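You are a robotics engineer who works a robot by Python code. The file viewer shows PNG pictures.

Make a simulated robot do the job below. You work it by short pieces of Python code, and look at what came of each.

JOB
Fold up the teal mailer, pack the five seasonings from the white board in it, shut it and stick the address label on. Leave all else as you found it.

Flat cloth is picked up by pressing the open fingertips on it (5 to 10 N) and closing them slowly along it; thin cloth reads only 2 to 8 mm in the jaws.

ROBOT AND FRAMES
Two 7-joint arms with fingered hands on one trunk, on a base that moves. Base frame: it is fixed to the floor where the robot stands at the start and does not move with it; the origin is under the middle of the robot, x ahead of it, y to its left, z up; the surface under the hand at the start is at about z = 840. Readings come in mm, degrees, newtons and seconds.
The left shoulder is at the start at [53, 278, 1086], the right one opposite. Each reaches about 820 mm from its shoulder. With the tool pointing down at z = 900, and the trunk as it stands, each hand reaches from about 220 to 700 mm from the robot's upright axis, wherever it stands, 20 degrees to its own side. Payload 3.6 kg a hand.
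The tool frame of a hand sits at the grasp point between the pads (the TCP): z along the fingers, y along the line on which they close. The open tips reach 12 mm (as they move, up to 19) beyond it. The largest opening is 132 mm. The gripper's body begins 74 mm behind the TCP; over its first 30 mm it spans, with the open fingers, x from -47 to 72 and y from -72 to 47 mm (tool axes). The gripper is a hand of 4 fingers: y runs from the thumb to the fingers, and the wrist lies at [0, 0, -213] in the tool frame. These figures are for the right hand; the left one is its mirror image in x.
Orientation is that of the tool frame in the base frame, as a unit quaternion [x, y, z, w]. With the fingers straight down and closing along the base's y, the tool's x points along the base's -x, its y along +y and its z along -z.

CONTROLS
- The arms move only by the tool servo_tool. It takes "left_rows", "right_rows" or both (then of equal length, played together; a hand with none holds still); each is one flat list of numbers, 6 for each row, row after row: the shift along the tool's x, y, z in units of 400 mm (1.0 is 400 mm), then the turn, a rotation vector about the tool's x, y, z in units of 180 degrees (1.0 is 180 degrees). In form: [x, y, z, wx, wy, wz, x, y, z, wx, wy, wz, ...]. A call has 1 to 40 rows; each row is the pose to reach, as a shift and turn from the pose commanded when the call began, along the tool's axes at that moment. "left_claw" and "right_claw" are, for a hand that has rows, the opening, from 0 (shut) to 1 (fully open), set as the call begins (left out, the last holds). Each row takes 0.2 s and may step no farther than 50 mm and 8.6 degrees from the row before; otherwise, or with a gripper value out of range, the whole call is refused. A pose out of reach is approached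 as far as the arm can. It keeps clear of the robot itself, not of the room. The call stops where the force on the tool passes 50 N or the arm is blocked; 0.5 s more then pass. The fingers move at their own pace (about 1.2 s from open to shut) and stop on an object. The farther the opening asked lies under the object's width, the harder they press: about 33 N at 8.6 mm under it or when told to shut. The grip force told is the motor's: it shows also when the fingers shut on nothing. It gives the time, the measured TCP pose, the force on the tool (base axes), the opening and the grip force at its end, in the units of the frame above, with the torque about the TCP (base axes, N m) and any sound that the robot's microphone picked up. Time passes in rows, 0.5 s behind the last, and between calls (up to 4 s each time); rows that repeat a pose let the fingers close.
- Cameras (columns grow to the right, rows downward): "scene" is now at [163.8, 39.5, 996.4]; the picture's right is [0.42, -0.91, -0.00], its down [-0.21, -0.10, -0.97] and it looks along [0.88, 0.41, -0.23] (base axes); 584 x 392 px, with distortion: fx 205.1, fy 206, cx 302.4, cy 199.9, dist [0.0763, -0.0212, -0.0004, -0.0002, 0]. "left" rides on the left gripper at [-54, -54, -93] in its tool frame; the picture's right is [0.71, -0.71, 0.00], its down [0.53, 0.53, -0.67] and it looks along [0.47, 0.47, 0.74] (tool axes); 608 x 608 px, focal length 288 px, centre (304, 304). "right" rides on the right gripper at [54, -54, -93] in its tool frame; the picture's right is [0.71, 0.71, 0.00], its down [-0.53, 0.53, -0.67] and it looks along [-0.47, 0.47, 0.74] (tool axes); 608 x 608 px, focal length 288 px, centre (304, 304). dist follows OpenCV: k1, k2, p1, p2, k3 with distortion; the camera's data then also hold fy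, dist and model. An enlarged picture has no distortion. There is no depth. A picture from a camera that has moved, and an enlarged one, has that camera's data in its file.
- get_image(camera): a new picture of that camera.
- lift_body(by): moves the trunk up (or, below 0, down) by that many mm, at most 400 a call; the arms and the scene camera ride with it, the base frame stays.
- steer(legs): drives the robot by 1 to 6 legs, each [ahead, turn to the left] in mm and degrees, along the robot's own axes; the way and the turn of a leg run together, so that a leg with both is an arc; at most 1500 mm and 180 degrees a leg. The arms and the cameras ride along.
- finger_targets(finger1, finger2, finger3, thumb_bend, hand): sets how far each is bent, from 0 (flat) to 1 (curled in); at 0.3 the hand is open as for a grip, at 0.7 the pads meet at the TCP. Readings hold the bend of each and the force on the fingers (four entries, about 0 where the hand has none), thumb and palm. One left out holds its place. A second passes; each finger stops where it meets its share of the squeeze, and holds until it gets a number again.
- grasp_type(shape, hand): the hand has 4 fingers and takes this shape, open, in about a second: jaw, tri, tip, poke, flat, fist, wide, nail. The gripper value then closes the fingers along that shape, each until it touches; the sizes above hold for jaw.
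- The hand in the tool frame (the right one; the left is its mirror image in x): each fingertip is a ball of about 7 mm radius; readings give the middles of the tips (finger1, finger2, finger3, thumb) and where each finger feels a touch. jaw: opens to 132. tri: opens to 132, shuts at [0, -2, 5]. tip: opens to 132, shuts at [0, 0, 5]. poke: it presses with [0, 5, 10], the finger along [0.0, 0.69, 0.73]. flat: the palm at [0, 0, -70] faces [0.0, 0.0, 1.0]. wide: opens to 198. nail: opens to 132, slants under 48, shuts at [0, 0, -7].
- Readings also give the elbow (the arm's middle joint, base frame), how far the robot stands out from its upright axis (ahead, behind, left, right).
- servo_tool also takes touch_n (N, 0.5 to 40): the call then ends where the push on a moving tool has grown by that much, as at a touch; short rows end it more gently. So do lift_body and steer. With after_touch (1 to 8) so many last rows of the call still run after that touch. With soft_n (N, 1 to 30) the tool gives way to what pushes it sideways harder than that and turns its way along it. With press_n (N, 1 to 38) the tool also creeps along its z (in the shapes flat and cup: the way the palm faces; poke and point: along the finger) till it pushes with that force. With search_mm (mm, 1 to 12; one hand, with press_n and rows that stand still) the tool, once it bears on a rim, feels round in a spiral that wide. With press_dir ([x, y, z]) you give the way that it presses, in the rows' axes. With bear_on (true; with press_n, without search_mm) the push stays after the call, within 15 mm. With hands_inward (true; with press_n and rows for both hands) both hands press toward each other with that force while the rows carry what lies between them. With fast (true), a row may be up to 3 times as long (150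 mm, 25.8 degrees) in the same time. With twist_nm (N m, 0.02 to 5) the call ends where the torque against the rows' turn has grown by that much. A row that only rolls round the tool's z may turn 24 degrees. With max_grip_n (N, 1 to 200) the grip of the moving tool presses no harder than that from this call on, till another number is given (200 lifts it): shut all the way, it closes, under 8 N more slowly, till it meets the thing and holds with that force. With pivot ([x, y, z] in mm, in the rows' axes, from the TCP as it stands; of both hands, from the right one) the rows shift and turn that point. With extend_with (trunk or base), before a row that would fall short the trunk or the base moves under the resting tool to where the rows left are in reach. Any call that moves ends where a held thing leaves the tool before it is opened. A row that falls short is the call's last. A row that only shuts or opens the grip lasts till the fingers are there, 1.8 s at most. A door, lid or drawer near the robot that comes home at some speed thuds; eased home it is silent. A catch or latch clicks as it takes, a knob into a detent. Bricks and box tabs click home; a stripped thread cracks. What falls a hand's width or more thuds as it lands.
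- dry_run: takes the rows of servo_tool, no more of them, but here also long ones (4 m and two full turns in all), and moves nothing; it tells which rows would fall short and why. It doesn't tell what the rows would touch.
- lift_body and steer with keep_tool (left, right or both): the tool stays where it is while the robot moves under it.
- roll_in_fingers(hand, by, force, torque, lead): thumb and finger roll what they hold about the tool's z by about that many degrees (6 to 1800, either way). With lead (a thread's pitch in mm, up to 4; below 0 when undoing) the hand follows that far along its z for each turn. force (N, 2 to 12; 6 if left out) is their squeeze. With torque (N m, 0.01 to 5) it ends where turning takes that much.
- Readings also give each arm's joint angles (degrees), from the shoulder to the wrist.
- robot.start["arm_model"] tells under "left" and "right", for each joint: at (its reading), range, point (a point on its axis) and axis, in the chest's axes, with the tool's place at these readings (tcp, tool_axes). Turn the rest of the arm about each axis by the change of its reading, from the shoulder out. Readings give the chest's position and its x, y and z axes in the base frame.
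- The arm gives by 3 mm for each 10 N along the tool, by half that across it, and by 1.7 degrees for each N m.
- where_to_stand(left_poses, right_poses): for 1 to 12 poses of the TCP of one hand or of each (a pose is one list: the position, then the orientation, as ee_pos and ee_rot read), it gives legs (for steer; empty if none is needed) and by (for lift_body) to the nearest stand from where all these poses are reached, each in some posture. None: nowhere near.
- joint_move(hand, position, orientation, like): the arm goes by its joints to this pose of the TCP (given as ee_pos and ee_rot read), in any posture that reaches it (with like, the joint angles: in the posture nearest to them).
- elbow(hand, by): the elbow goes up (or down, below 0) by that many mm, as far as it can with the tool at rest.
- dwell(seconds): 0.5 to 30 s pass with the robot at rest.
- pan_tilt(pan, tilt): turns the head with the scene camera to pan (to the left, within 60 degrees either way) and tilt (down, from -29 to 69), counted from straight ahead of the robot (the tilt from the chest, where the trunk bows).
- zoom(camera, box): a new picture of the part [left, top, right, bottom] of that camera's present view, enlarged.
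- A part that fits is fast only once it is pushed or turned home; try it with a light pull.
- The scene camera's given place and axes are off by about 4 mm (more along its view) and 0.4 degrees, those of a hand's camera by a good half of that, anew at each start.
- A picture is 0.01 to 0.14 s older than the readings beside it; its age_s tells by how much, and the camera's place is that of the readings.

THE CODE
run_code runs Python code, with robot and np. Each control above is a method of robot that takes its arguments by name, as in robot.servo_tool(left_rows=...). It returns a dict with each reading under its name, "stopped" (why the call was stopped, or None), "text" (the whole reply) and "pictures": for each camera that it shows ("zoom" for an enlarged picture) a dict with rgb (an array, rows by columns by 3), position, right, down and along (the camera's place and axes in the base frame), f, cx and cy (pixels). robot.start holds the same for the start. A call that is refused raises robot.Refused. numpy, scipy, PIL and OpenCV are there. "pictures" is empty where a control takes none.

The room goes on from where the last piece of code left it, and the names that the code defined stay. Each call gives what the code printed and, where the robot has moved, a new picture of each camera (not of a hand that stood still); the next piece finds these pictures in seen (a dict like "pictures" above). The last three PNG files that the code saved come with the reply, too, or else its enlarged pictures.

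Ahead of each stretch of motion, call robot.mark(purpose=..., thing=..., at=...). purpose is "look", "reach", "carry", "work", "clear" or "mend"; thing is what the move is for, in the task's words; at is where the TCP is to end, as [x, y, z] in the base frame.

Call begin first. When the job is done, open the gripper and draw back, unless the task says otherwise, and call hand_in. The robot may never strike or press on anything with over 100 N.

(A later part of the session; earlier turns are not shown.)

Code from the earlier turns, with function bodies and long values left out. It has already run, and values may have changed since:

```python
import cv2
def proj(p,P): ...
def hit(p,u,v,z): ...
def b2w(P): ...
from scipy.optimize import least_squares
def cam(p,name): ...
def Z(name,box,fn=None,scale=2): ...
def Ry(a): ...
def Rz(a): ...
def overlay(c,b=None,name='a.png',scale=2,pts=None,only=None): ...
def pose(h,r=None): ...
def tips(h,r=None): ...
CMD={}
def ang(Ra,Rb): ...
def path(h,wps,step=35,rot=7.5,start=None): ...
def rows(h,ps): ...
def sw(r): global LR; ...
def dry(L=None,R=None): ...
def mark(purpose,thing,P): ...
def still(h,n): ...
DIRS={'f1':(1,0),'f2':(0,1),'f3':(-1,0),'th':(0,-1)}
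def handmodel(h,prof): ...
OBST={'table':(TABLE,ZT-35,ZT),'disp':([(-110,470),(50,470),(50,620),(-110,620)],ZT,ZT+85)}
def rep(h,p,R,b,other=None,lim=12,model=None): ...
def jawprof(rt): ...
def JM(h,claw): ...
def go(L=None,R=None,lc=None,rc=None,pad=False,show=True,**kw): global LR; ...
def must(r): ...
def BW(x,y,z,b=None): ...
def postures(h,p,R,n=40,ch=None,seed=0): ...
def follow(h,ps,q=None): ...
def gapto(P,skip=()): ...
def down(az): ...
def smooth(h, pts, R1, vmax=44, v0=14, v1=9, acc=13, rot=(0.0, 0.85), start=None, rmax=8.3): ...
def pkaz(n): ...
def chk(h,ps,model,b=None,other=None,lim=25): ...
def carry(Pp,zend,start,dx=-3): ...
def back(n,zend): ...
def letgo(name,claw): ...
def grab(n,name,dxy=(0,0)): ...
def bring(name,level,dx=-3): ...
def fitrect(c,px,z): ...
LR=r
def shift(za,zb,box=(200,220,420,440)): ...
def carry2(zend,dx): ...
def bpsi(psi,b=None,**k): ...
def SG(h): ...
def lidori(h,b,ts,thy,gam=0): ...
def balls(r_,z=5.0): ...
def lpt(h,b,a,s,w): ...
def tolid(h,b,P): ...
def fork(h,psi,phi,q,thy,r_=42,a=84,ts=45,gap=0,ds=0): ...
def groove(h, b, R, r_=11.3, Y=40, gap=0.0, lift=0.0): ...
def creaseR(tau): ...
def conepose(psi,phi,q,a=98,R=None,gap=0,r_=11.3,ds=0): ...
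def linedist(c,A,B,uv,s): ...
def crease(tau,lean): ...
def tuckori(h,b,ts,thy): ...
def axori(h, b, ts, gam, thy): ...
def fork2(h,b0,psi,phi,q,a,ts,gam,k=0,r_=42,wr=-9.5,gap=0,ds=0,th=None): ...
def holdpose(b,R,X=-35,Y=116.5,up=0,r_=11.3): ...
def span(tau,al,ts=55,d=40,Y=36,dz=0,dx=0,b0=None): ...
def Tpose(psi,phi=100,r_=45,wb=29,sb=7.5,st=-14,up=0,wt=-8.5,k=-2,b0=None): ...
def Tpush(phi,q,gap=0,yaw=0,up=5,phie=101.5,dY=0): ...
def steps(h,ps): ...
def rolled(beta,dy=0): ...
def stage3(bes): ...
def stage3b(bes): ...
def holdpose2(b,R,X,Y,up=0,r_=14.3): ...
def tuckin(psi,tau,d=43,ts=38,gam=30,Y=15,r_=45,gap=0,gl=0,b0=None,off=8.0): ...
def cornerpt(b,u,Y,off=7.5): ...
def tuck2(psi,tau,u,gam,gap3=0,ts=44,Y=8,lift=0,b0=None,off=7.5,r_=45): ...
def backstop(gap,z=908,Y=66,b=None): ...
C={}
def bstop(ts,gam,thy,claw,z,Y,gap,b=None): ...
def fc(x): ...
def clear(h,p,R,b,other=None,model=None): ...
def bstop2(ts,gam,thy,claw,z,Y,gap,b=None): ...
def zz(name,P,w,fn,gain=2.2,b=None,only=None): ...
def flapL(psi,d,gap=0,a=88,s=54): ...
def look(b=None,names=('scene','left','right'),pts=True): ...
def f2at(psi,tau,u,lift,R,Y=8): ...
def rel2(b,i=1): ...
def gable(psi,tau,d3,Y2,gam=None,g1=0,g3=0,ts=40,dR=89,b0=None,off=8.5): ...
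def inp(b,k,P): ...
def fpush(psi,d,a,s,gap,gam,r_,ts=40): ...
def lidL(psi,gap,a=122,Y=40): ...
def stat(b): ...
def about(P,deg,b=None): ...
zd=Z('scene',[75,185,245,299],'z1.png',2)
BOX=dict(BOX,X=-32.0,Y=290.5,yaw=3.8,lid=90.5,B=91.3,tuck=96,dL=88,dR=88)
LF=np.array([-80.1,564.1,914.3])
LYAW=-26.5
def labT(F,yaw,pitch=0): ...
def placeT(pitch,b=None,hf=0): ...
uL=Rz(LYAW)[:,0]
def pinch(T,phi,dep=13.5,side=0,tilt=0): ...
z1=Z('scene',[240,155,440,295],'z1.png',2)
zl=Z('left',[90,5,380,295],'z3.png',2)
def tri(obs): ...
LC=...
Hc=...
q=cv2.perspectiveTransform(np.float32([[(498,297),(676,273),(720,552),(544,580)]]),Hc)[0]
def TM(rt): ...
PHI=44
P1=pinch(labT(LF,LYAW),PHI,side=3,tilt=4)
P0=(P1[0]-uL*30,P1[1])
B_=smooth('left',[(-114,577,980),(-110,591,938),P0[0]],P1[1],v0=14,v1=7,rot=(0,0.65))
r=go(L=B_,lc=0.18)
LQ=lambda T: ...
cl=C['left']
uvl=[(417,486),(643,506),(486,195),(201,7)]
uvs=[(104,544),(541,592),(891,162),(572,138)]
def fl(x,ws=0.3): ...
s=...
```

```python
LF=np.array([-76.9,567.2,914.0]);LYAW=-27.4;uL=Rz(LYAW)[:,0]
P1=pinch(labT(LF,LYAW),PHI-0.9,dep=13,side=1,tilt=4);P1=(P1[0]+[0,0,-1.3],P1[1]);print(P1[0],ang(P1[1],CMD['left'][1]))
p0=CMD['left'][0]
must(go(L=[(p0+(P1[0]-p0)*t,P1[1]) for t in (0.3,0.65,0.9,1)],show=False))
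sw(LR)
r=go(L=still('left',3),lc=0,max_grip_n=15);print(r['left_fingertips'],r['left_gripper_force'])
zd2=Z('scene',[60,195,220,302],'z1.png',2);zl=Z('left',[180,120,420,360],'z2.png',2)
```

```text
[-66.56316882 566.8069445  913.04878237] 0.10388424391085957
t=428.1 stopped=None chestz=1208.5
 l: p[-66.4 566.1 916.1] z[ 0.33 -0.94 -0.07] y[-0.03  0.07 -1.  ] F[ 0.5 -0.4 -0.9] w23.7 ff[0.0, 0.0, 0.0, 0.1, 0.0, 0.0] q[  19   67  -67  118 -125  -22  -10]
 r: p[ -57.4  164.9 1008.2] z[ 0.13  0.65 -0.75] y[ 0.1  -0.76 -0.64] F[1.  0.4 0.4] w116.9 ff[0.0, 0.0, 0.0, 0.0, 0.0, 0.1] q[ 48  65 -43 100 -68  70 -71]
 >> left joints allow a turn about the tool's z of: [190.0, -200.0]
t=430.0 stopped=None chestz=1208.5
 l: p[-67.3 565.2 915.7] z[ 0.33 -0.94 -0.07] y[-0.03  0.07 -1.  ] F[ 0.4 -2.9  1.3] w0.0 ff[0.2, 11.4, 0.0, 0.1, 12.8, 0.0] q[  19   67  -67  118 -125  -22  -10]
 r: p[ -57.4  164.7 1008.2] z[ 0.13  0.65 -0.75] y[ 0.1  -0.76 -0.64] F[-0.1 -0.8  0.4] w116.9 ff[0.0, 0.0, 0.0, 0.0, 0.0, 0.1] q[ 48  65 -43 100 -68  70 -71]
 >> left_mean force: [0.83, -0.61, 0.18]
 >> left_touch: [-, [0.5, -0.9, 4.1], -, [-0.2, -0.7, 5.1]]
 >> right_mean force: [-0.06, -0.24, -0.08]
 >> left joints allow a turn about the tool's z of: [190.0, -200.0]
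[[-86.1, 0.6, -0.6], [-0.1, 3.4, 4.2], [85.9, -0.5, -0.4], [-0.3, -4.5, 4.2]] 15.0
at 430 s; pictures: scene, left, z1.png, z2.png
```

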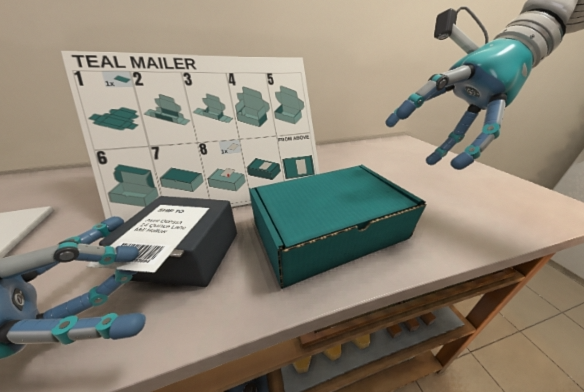

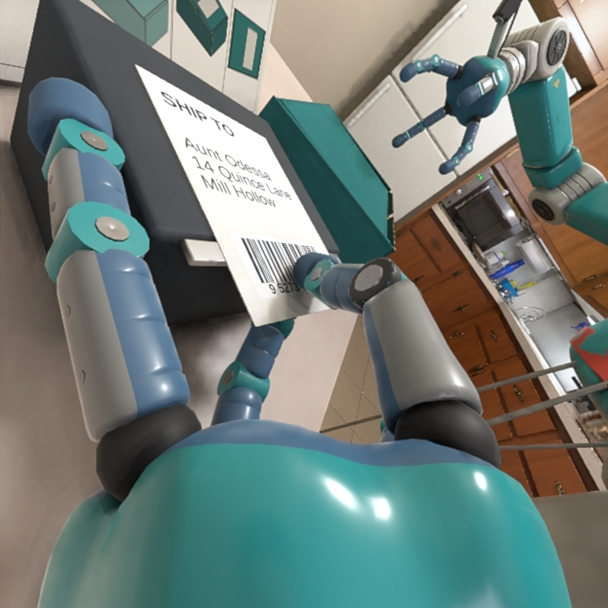

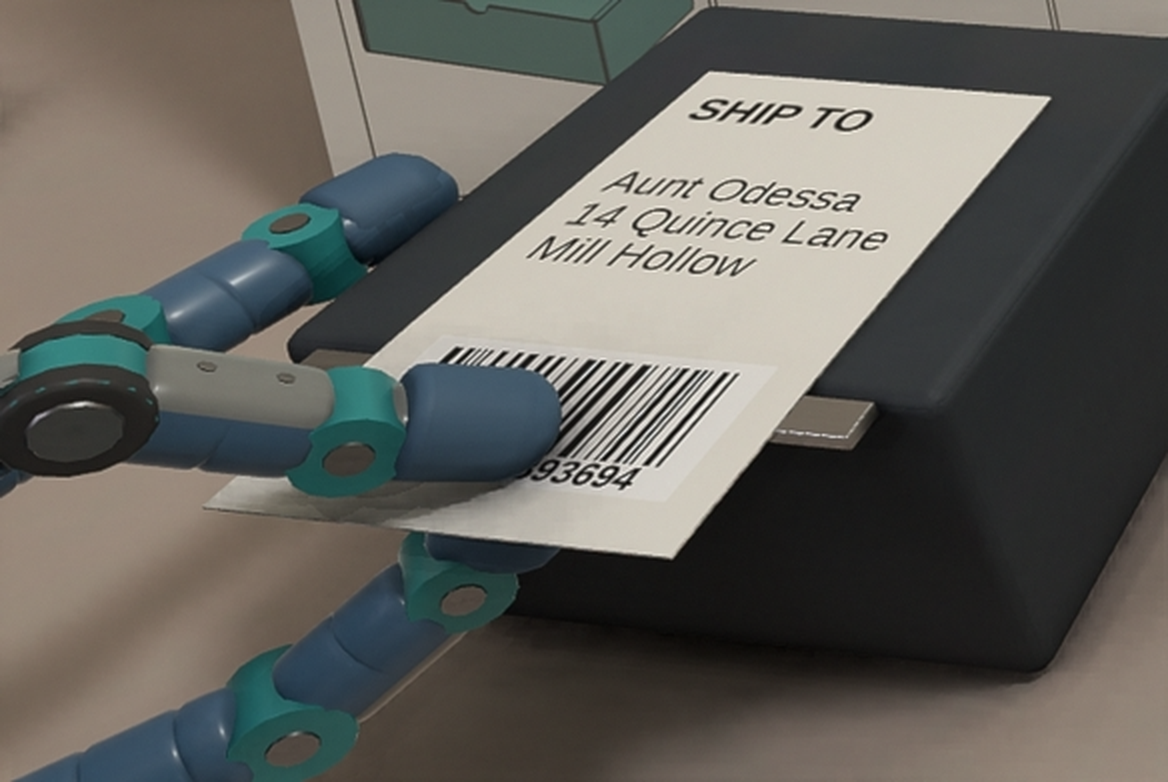

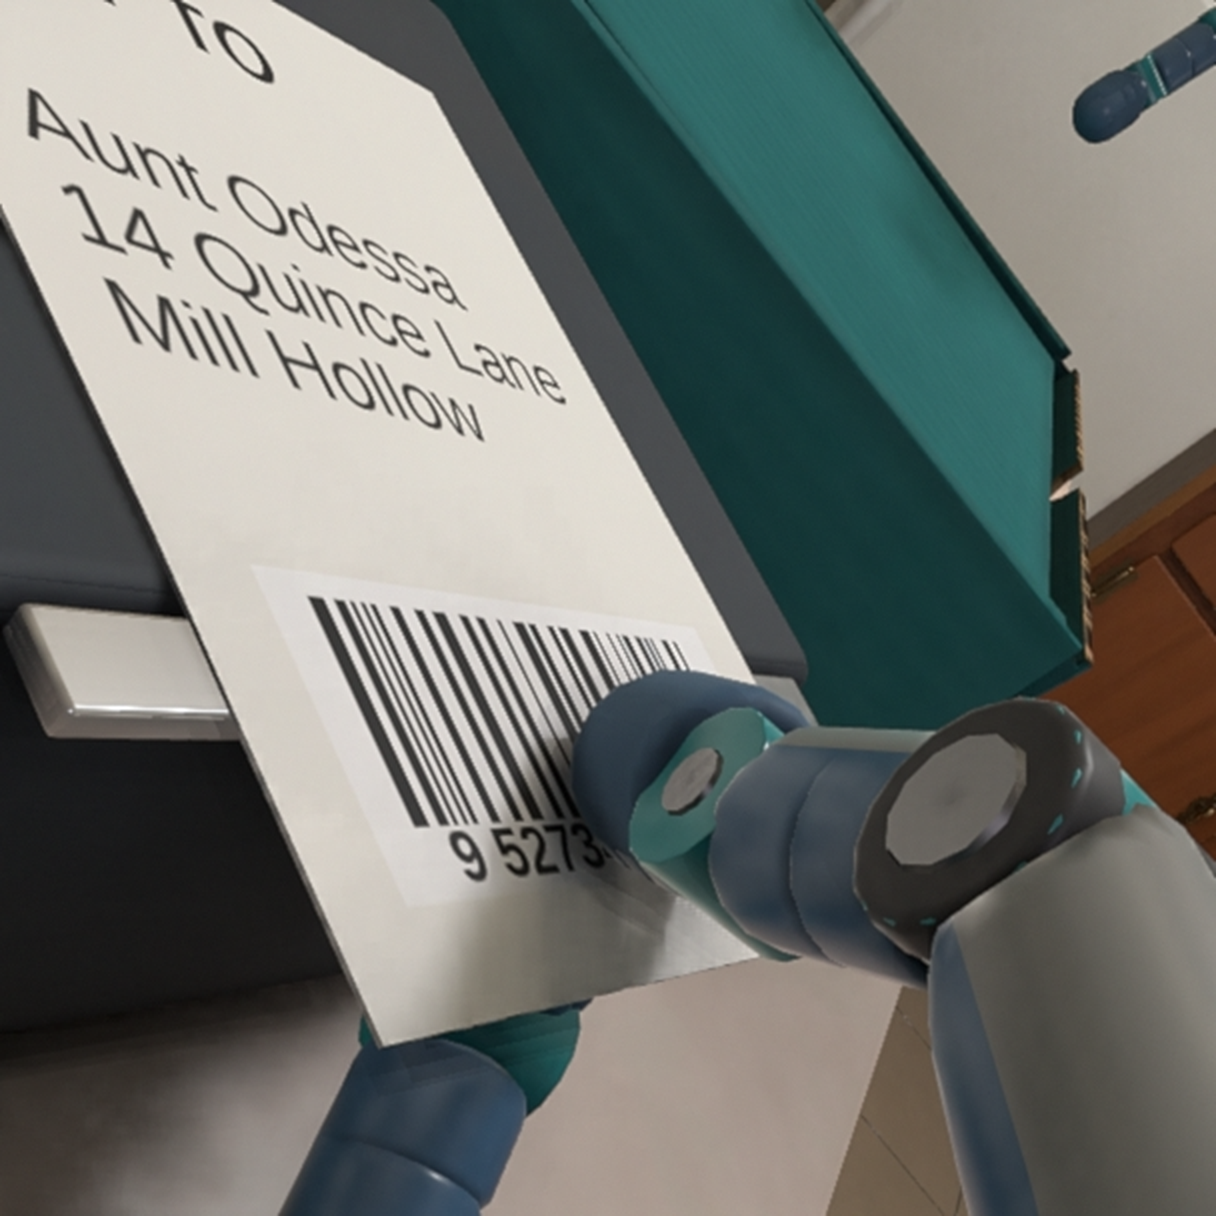

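```python
p0,R0=CMD['left'] if np.linalg.norm(CMD['left'][0]-pose('left')[0])<2 else pose('left')
print(CMD['left'][0],pose('left')[0])
CMD['left']=(p0,R0)
Pl=[(p0-uL*a+[0,0,h],R0) for a,h in((3,1.5),(7,5),(12,11),(17,20),(22,32))]
mark('carry','address label',pinch(placeT(22),PHI)[0])
r=go(L=Pl,touch_n=6)
zd2=Z('scene',[40,175,250,316],'z1.png',2);look(None,('left',),pts=False)
```

```text
[-66.37980645 566.10932804 916.1       ] [-67.27169827 565.16353263 915.7       ]
t=431.0 stopped=stopped in row 3 (left hand): the force on the tool changed by as much as was asked; the commanded pose now lies on the row's line, as far along as the tool got chestz=1208.5
 l: p[-66.4 566.2 914.6] z[ 0.33 -0.94 -0.07] y[-0.02  0.07 -1.  ] F[ 1.2 -1.2  0.6] w0.0 ff[1.3, 12.5, 0.0, 0.1, 12.7, 0.1] q[  18   67  -66  119 -125  -22  -10]
 r: p[ -57.2  164.9 1008.1] z[ 0.13  0.65 -0.75] y[ 0.1  -0.76 -0.64] F[-0.4 -0.1  0.8] w116.9 ff[0.0, 0.0, 0.1, 0.0, 0.0, 0.0] q[ 48  65 -43 100 -68  70 -71]
 >> left_touch: [[-80.3, -0.2, 4.3], [0.0, -1.3, 3.9], -, [0.3, 0.1, 4.7]]
 >> left joints allow a turn about the tool's z of: [190.0, -200.0]
 >> stopped in row 3 (left hand): the force on the tool changed by as much as was asked; the commanded pose now lies on the row's line, as far along as the tool got
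at 431 s; pictures: scene, z1.png, o_left.png
```

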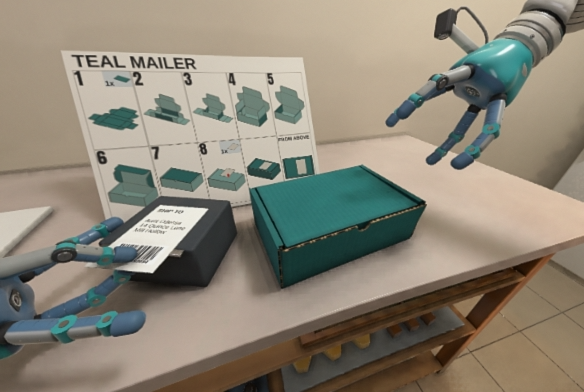

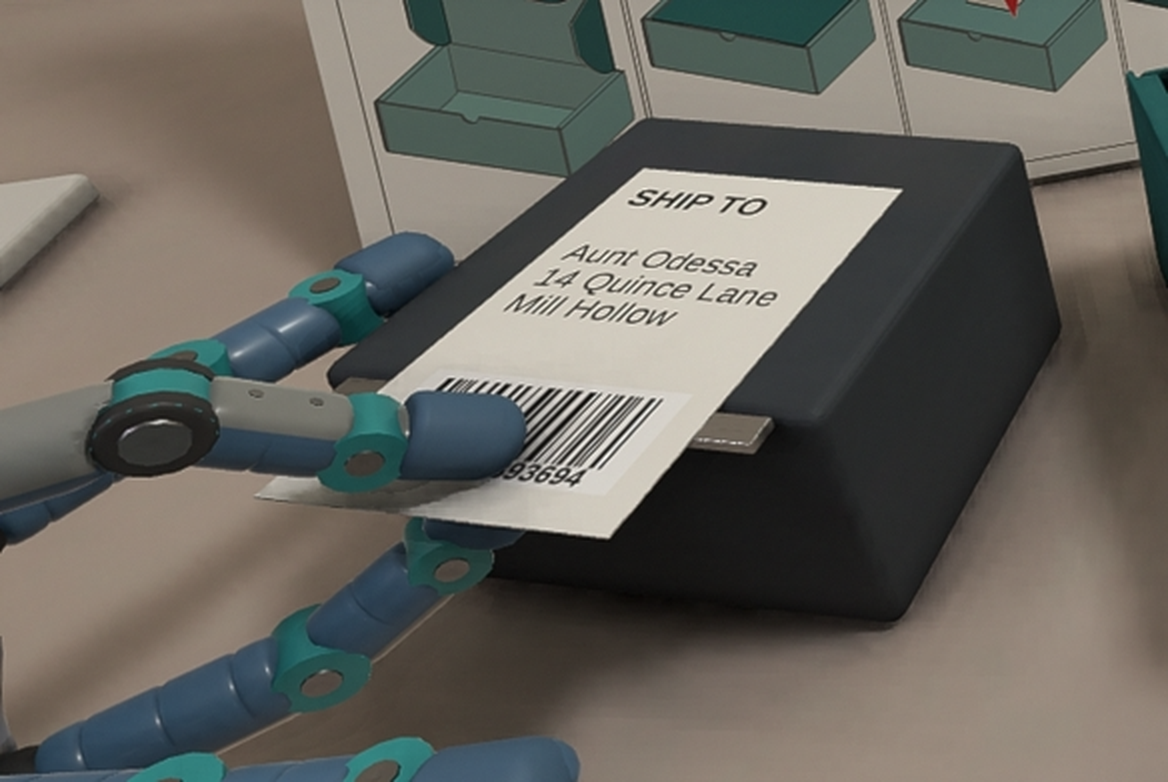

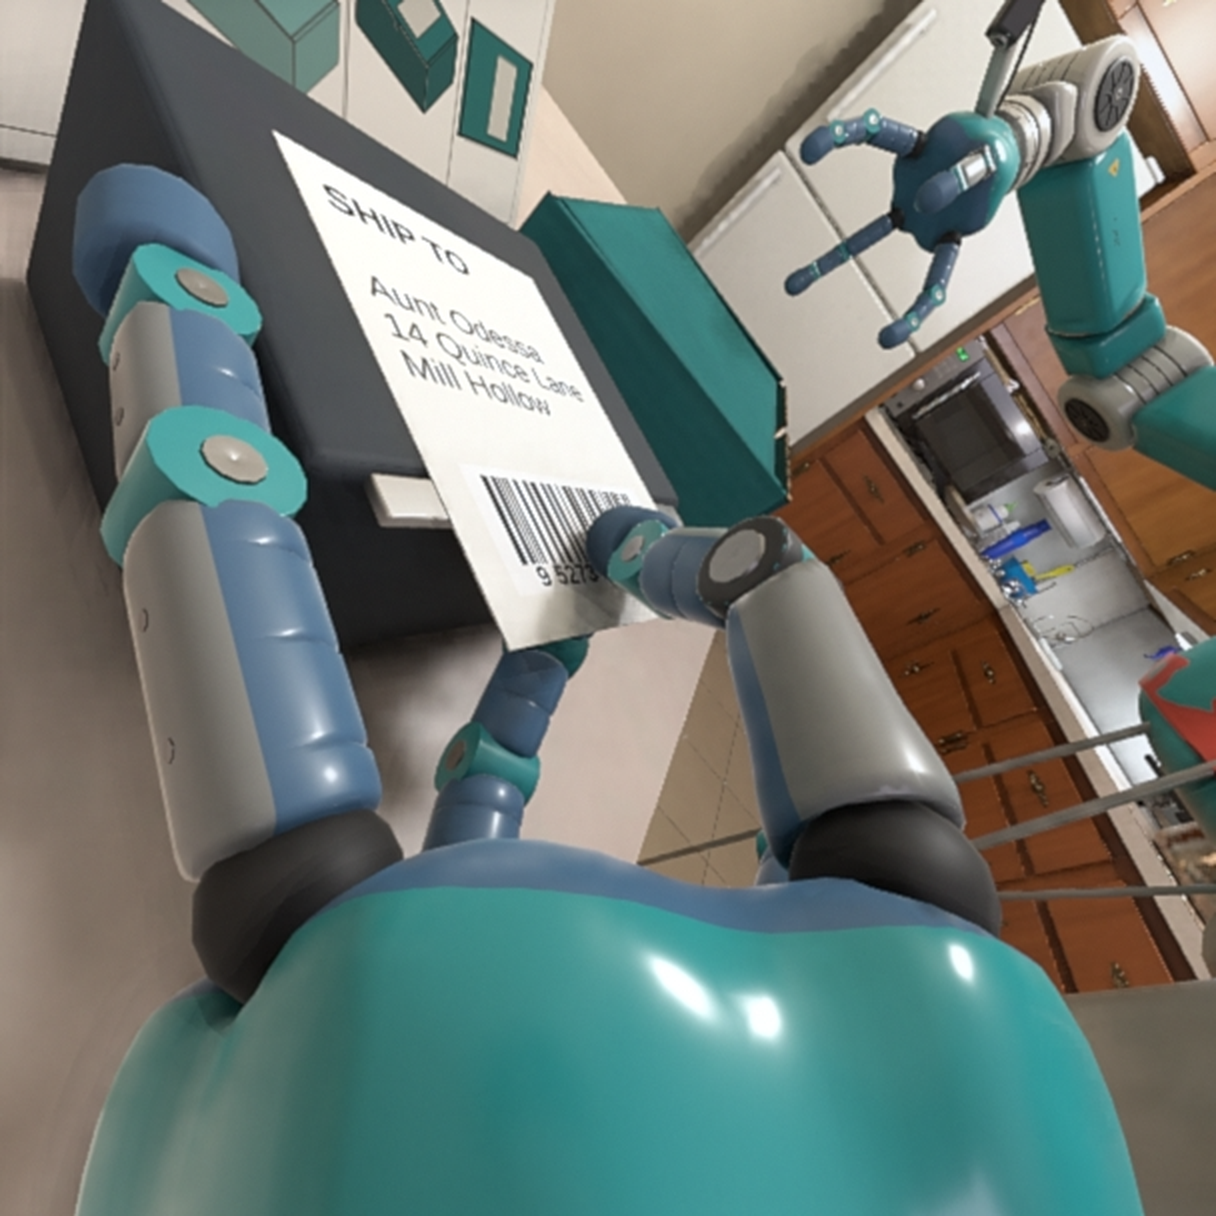

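```python
print(LR['left_fingertips'],CMD['left'][0])
p0,R0=CMD['left']
Pl=[(p0+uL*a+[0,0,h],R0) for a,h in((0.5,4),(1.5,9),(3,15),(5,21))]
r=go(L=Pl,touch_n=6)
zd2=Z('scene',[40,175,250,316],'z1.png',2);look(None,('left',),pts=False)
```

```text
[[-83.9, 0.5, -0.3], [-0.1, 3.4, 4.2], [81.9, -0.1, 0.8], [-0.3, -4.5, 4.2]] [-66.43800337 566.23821993 914.6       ]
t=432.3 stopped=None chestz=1208.5
 l: p[-61.9 563.1 936. ] z[ 0.33 -0.94 -0.07] y[-0.02  0.07 -1.  ] F[ 0.3  0.1 -0.9] w0.0 ff[0.0, 13.5, 0.0, 0.0, 13.4, 0.1] q[  19   68  -64  122 -122  -19  -11]
 r: p[ -57.4  164.9 1008.2] z[ 0.13  0.65 -0.75] y[ 0.1  -0.76 -0.64] F[ 0.7 -0.6 -0.1] w116.9 ff[0.0, 0.1, 0.0, 0.1, 0.0, 0.0] q[ 48  65 -43 100 -68  70 -71]
 >> left_touch: [-, [-0.1, 0.0, 4.1], -, [-0.6, 0.3, 4.5]]
 >> left joints allow a turn about the tool's z of: [190.0, -200.0]
at 432 s; pictures: scene, left, z1.png, o_left.png
```

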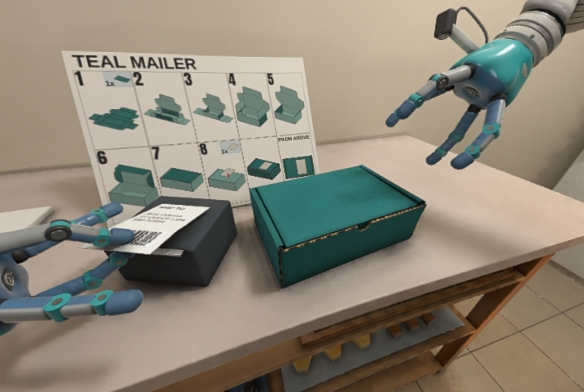

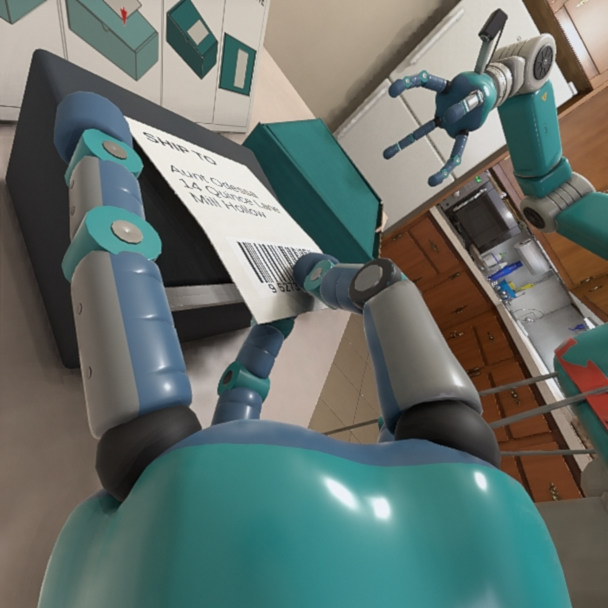

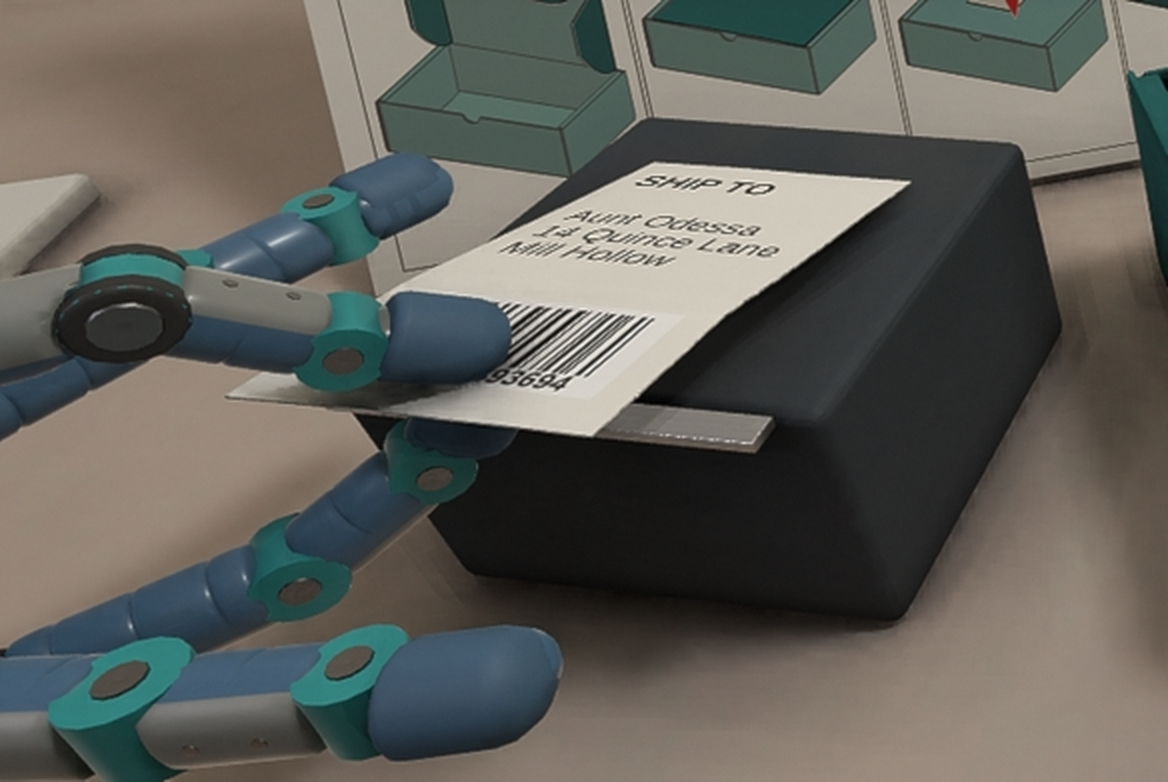

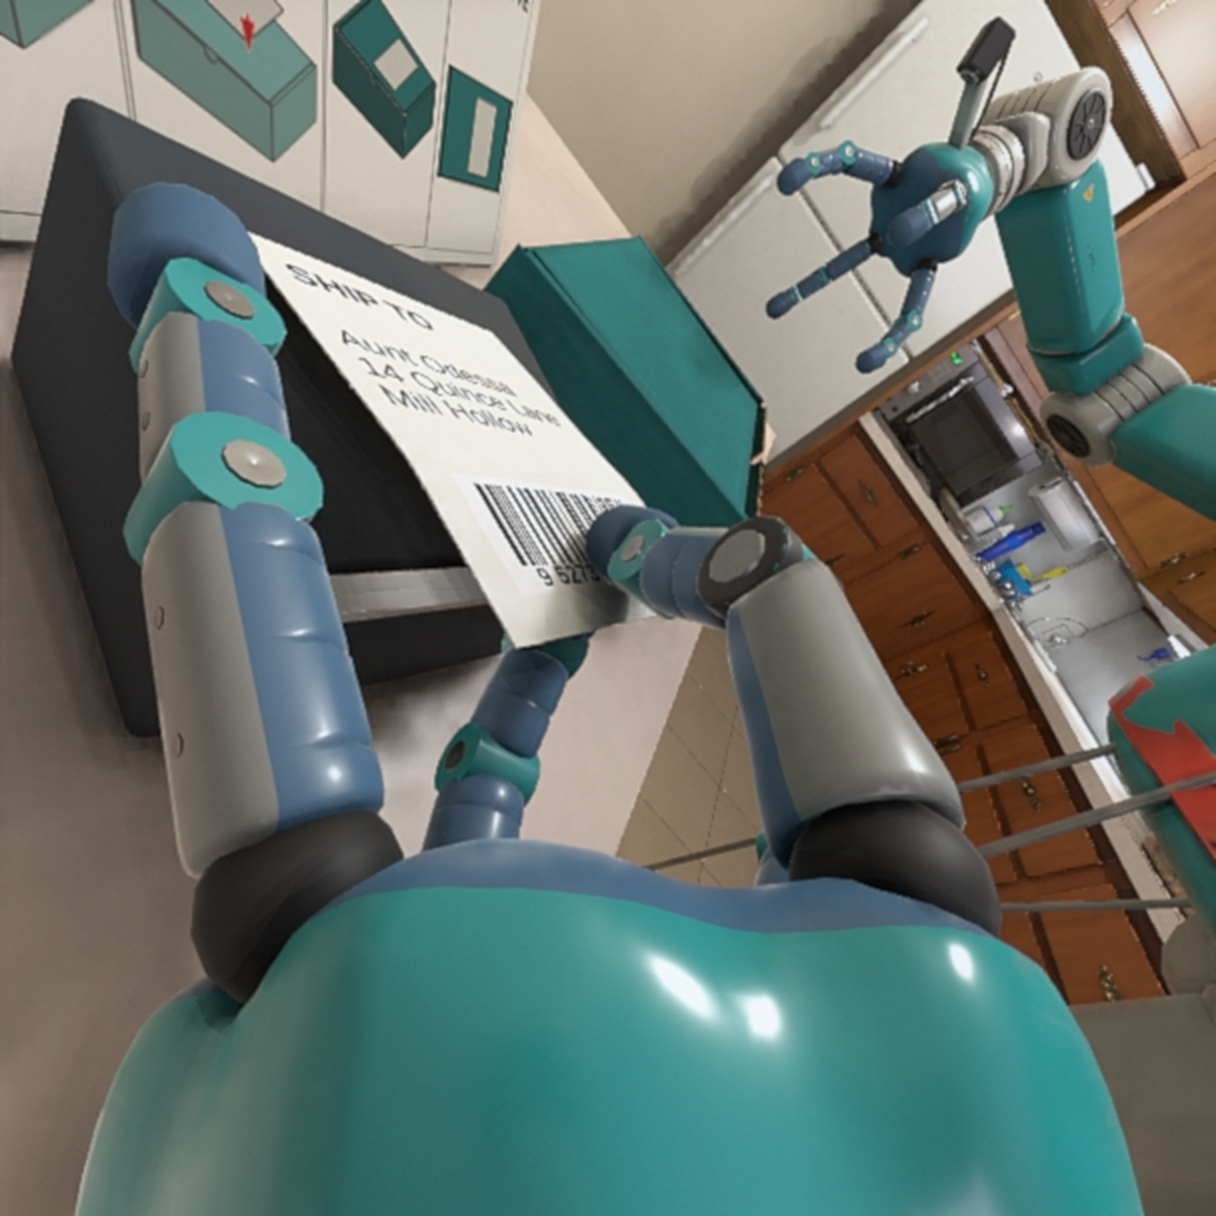

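```python
print(LR['left_fingertips'])
BOX=dict(BOX,X=-31.0,Y=288.5,yaw=4.0)
def holdR(yaw,pitch):
    # the hand as it was to the label on the dispenser, turned with the label
    return Rz(yaw)@Ry(pitch)@Rz(-LYAW)@RH0
RH0=CMD['left'][1].copy();p0=CMD['left'][0]
Rq=holdR(4.0,12)
Ls=smooth('left',[p0+[-3,-3,28],(-76,515,992),(-80,400,1010),(-76,300,1008)],Rq,v0=12,v1=10,acc=11,vmax=38,rot=(0.2,0.9))
print(steps('left',Ls));print([f[0].round(0).tolist() for f in follow('left',Ls)])
chk('left',Ls,TM(7.2),other=CMD['right']);_=dry(L=Ls+[((-70,270,950),holdR(4,20))])
```

```text
[[-80.8, -0.1, 2.6], [-0.1, 3.4, 4.2], [81.9, -0.1, 0.8], [-0.3, -4.5, 4.2]]
[(11, 0.0), (21, 0.0), (31, 0.7), (35, 5.7), (36, 5.7), (36, 5.7), (36, 5.7), (36, 5.7), (30, 4.6), (20, 0.0), (9, 0.0)]
[[18.0, 69.0, -62.0, 123.0, -121.0, -18.0, -11.0], [16.0, 69.0, -57.0, 127.0, -117.0, -14.0, -15.0], [5.0, 57.0, -40.0, 131.0, -109.0, 4.0, -27.0], [-6.0, 31.0, -25.0, 134.0, -128.0, 30.0, -22.0], [-8.0, 16.0, -27.0, 136.0, -146.0, 40.0, -16.0], [-9.0, 2.0, -31.0, 135.0, -161.0, 46.0, -13.0], [-21.0, -20.0, -30.0, 130.0, -161.0, 48.0, -36.0], [-20.0, -20.0, -33.0, 123.0, -161.0, 39.0, -34.0], [-18.0, -20.0, -35.0, 117.0, -161.0, 32.0, -33.0], [-15.0, -20.0, -35.0, 114.0, -161.0, 30.0, -32.0], [-13.0, -20.0, -35.0, 112.0, -161.0, 29.0, -31.0]]
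11 rows [('label', (1.4, 'f2p', 0)), ('bar', (18.9, 'f2d', 0)), ('disp', (21.3, 'f2d', 0))]
every row is in reach
left fingertips at the last pose, as now bent (base frame): [[432.0, 266.0, 932.0], [410.0, 189.0, 947.0], [385.0, 113.0, 971.0], [412.0, 190.0, 954.0]]
at 432 s; pictures: scene
```

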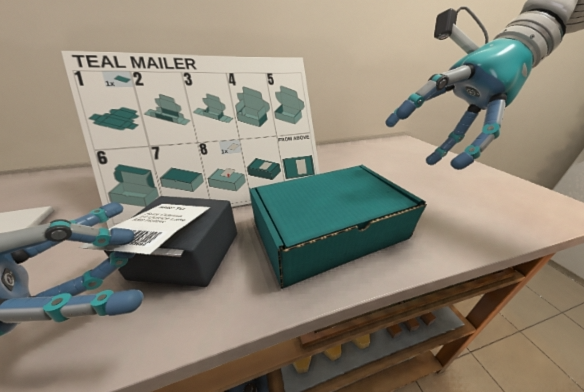

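```python
def carry(pts,yr,pr,pitch,yaw=4.0,**k):
    ps_=smooth('left',pts,RH0,**k);P=np.array([CMD['left'][0]]+[a[0] for a in ps_]);s=np.cumsum(np.linalg.norm(np.diff(P,axis=0),axis=1));s/=s[-1]
    f=lambda x,r:np.clip((x-r[0])/(r[1]-r[0]),0,1)
    return [(a[0],holdR(LYAW+(yaw-LYAW)*f(x,yr),pitch*f(x,pr))) for a,x in zip(ps_,s)]
for zz_,yr,pr in((1005,(0.05,0.5),(0.6,1)),(990,(0.05,0.5),(0.6,1)),(1005,(0.03,0.4),(0.7,1)),(1005,(0.1,0.7),(0.7,1))):
    Ls=carry([p0+[-3,-3,28],(-76,515,zz_-15),(-80,400,zz_),(-76,300,zz_)],yr,pr,12,v0=12,v1=10,acc=11,vmax=34)
    fo=follow('left',Ls+[((-70,270,950),holdR(4,20))]);print(zz_,yr,max(s[1] for s in steps('left',Ls)),np.abs(np.diff([f[0] for f in fo],axis=0)).max(0).round(0),fo[-2][0].round(0),fo[-1][0].round(0),round(max(f[1] for f in fo),3))
    print('    q5,q6',[(int(f[0][4]),int(f[0][5])) for f in fo])
```

```text
1005 (0.05, 0.5) 7.9 [17. 33. 21. 11. 21. 30. 18.] [ -13.  -20.  -35.  111. -161.   28.  -31.] [  -8.  -20.  -33.  101. -161.   27.  -22.] 0.312
    q5,q6 [(-121, -17), (-107, -3), (-128, 26), (-148, 34), (-160, 35), (-161, 32), (-161, 29), (-161, 28), (-161, 28), (-161, 28), (-161, 28), (-161, 27)]
990 (0.05, 0.5) 7.9 [18. 33. 21.  9. 20. 29. 17.] [ -14.  -20.  -35.  110. -161.   26.  -32.] [  -8.  -20.  -33.  101. -161.   27.  -22.] 0.312
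    q5,q6 [(-121, -17), (-108, -4), (-127, 24), (-146, 31), (-160, 31), (-161, 30), (-161, 27), (-161, 26), (-161, 25), (-161, 26), (-161, 26), (-161, 27)]
1005 (0.03, 0.4) 9.6 [23. 30. 30. 11. 29. 24. 24.] [ -13.  -20.  -35.  111. -161.   28.  -31.] [  -8.  -20.  -33.  101. -161.   27.  -22.] 0.312
    q5,q6 [(-119, -16), (-105, 7), (-134, 29), (-155, 33), (-161, 34), (-161, 32), (-161, 27), (-161, 26), (-161, 27), (-161, 27), (-161, 28), (-161, 27)]
1005 (0.1, 0.7) 5.9 [23. 33. 32. 11. 21. 35. 16.] [ -13.  -20.  -35.  111. -161.   28.  -31.] [  -8.  -20.  -33.  101. -161.   27.  -22.] 0.312
    q5,q6 [(-121, -17), (-115, -11), (-116, 23), (-137, 32), (-153, 36), (-161, 37), (-161, 29), (-161, 26), (-161, 27), (-161, 27), (-161, 28), (-161, 27)]
at 432 s; pictures: none, as the robot has not moved
```

```python
for yr,pr in(((0.15,0.85),(0.3,1)),((0.05,0.5),(0.6,1))):
    Ls=carry([p0+[-3,-3,28],(-76,515,990),(-80,400,1005),(-76,300,1005)],yr,pr,12,v0=12,v1=10,acc=11,vmax=36)
    ext=path('left',[((-66,272,965),holdR(4,16),20),((-72,270,948),holdR(4,22),20),((-100,275,958),None,20),((-130,380,1010),None)],start=Ls[-1])
    r=robot.dry_run(left_rows=rows('left',Ls+ext));print(len(Ls+ext),r['text'],[k for k in r])
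print(postures('left',*ext[2],n=40)[:12])
```

```text
21 left hand would fall short: row 20, 21 (row 20: the arm would meet the robot's body; short by 4.0 mm and 0.0 degrees; another posture of the arm reaches the last pose; with extend_with the robot looks for a place from which the rows are in reach)
left fingertips at the last pose, as now bent (base frame): [[336.0, 347.0, 990.0], [315.0, 270.0, 1006.0], [291.0, 195.0, 1033.0], [317.0, 272.0, 1014.0]] ['stopped', 'text', 'left hand would fall short', 'left fingertips at the last pose, as now bent (base frame)', 'pictures']
21 left hand would fall short: row 20, 21 (row 20: the arm would meet the robot's body; short by 4.0 mm and 0.0 degrees; another posture of the arm reaches the last pose; with extend_with the robot looks for a place from which the rows are in reach)
left fingertips at the last pose, as now bent (base frame): [[336.0, 347.0, 990.0], [315.0, 270.0, 1006.0], [291.0, 195.0, 1033.0], [317.0, 272.0, 1014.0]] ['stopped', 'text', 'left hand would fall short', 'left fingertips at the last pose, as now bent (base frame)', 'pictures']
[(32, [71, 9, -95, 104, -12, -81, -67], [-79.0, 647.0, 1102.0]), (31, [51, 8, -79, 104, -22, -75, -90], [-127.0, 681.0, 1011.0]), (31, [77, 8, -100, 104, -8, -83, -60], [-74.0, 632.0, 1130.0]), (28, [39, 5, -70, 104, -27, -69, -103], [-172.0, 687.0, 968.0]), (22, [27, -1, -62, 103, -31, -62, -116], [-229.0, 683.0, 935.0]), (17, [19, -6, -56, 103, -33, -56, -127], [-275.0, 672.0, 921.0]), (15, [16, -8, -54, 103, -34, -54, -131], [-293.0, 667.0, 918.0]), (8, [123, -15, -132, 102, 22, -75, -4], [-183.0, 487.0, 1299.0]), (3, [0, -20, -46, 102, -33, -43, -153], [-377.0, 629.0, 924.0]), (3, [118, -11, -129, 103, -161, 78, 169], [-159.0, 502.0, 1289.0]), (3, [0, -20, -46, 102, -33, -43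, -153], [-377.0, 629.0, 924.0]), (3, [0, -20, -46, 102, -33, -43, -153], [-377.0, 629.0, 924.0])]
at 432 s; pictures: scene
```

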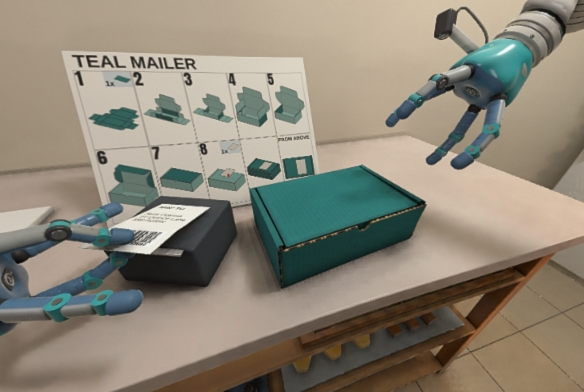

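```python
Ls=carry([p0+[-3,-3,28],(-76,515,990),(-78,400,1005),(-72,290,1003)],(0.15,0.85),(0.3,1),12,v0=12,v1=10,acc=11,vmax=36)
cR=0.35;rR=7+66*cR;MR=JM('right',cR);RR=axori('right',BOX,44,0,180)
def rpress(x,y,h,R=None):
    R=RR if R is None else R;P=BW(x,y,0);P[2]=918.5+x*0.02+7.3+h;return (P-R@balls(rR)[1],R)
Rs=smooth('right',[(-20,185,1000),rpress(45,-95,38)[0]],RR,v0=6,v1=5,acc=4,vmax=14)
print(len(Ls),len(Rs),Rs[-1][0]);chk('right',Rs,MR,other=Ls[-1])
d=dry(L=Ls,R=Rs)
assert 'every row' in d['text']
mark('carry','address label',[-72,270,950])
r=go(L=Ls,R=Rs,rc=cR);print(r['left_fingertips'],b2w(r['left_elbow']))
look(BOX)
```

```text
11 9 [ 19.24915576 215.00500995 989.20591595]
9 rows []
every row is in reach
left fingertips at the last pose, as now bent (base frame): [[425.0, 285.0, 993.0], [402.0, 207.0, 1000.0], [374.0, 131.0, 1017.0], [403.0, 208.0, 1008.0]]
right fingertips at the last pose, as now bent (base frame): [[566.0, 200.0, 986.0], [527.0, 132.0, 940.0], [449.0, 145.0, 985.0], [489.0, 215.0, 1031.0]]
t=435.5 stopped=None chestz=1208.8
 l: p[ -71.8  290.6 1005.8] z[ 0.74 -0.63 -0.22] y[-0.27  0.03 -0.96] F[ 0.2  0.3 -0.5] w0.0 ff[0.0, 12.4, 0.1, 0.1, 12.4, 0.0] q[  47    9  -74  112  -25  -78 -100]
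 r: p[ 16.2 214.1 988.5] z[-0.05  0.69 -0.72] y[ 0.05 -0.72 -0.69] F[-0.3  0.  -0.6] w46.0 ff[0.0, 0.0, 0.1, 0.0, 0.0, 0.0] q[ 61  44 -50  70 -66  82 -76]
 >> left_touch: [-, [-0.3, 0.3, 4.3], -, [-0.4, -0.9, 3.8]]
 >> left joints allow a turn about the tool's z of: [130.0, -90.0]
 >> right joints allow a turn about the tool's z of: [290.0, -90.0]
[[-76.4, -0.8, 3.3], [0.6, 4.8, 3.9], [81.9, -0.1, 0.8], [-0.3, -4.5, 4.2]] [-136.20375584  693.08753913  999.        ]
at 436 s; pictures: scene, right, left, o_scene.png, o_left.png, o_right.png
```

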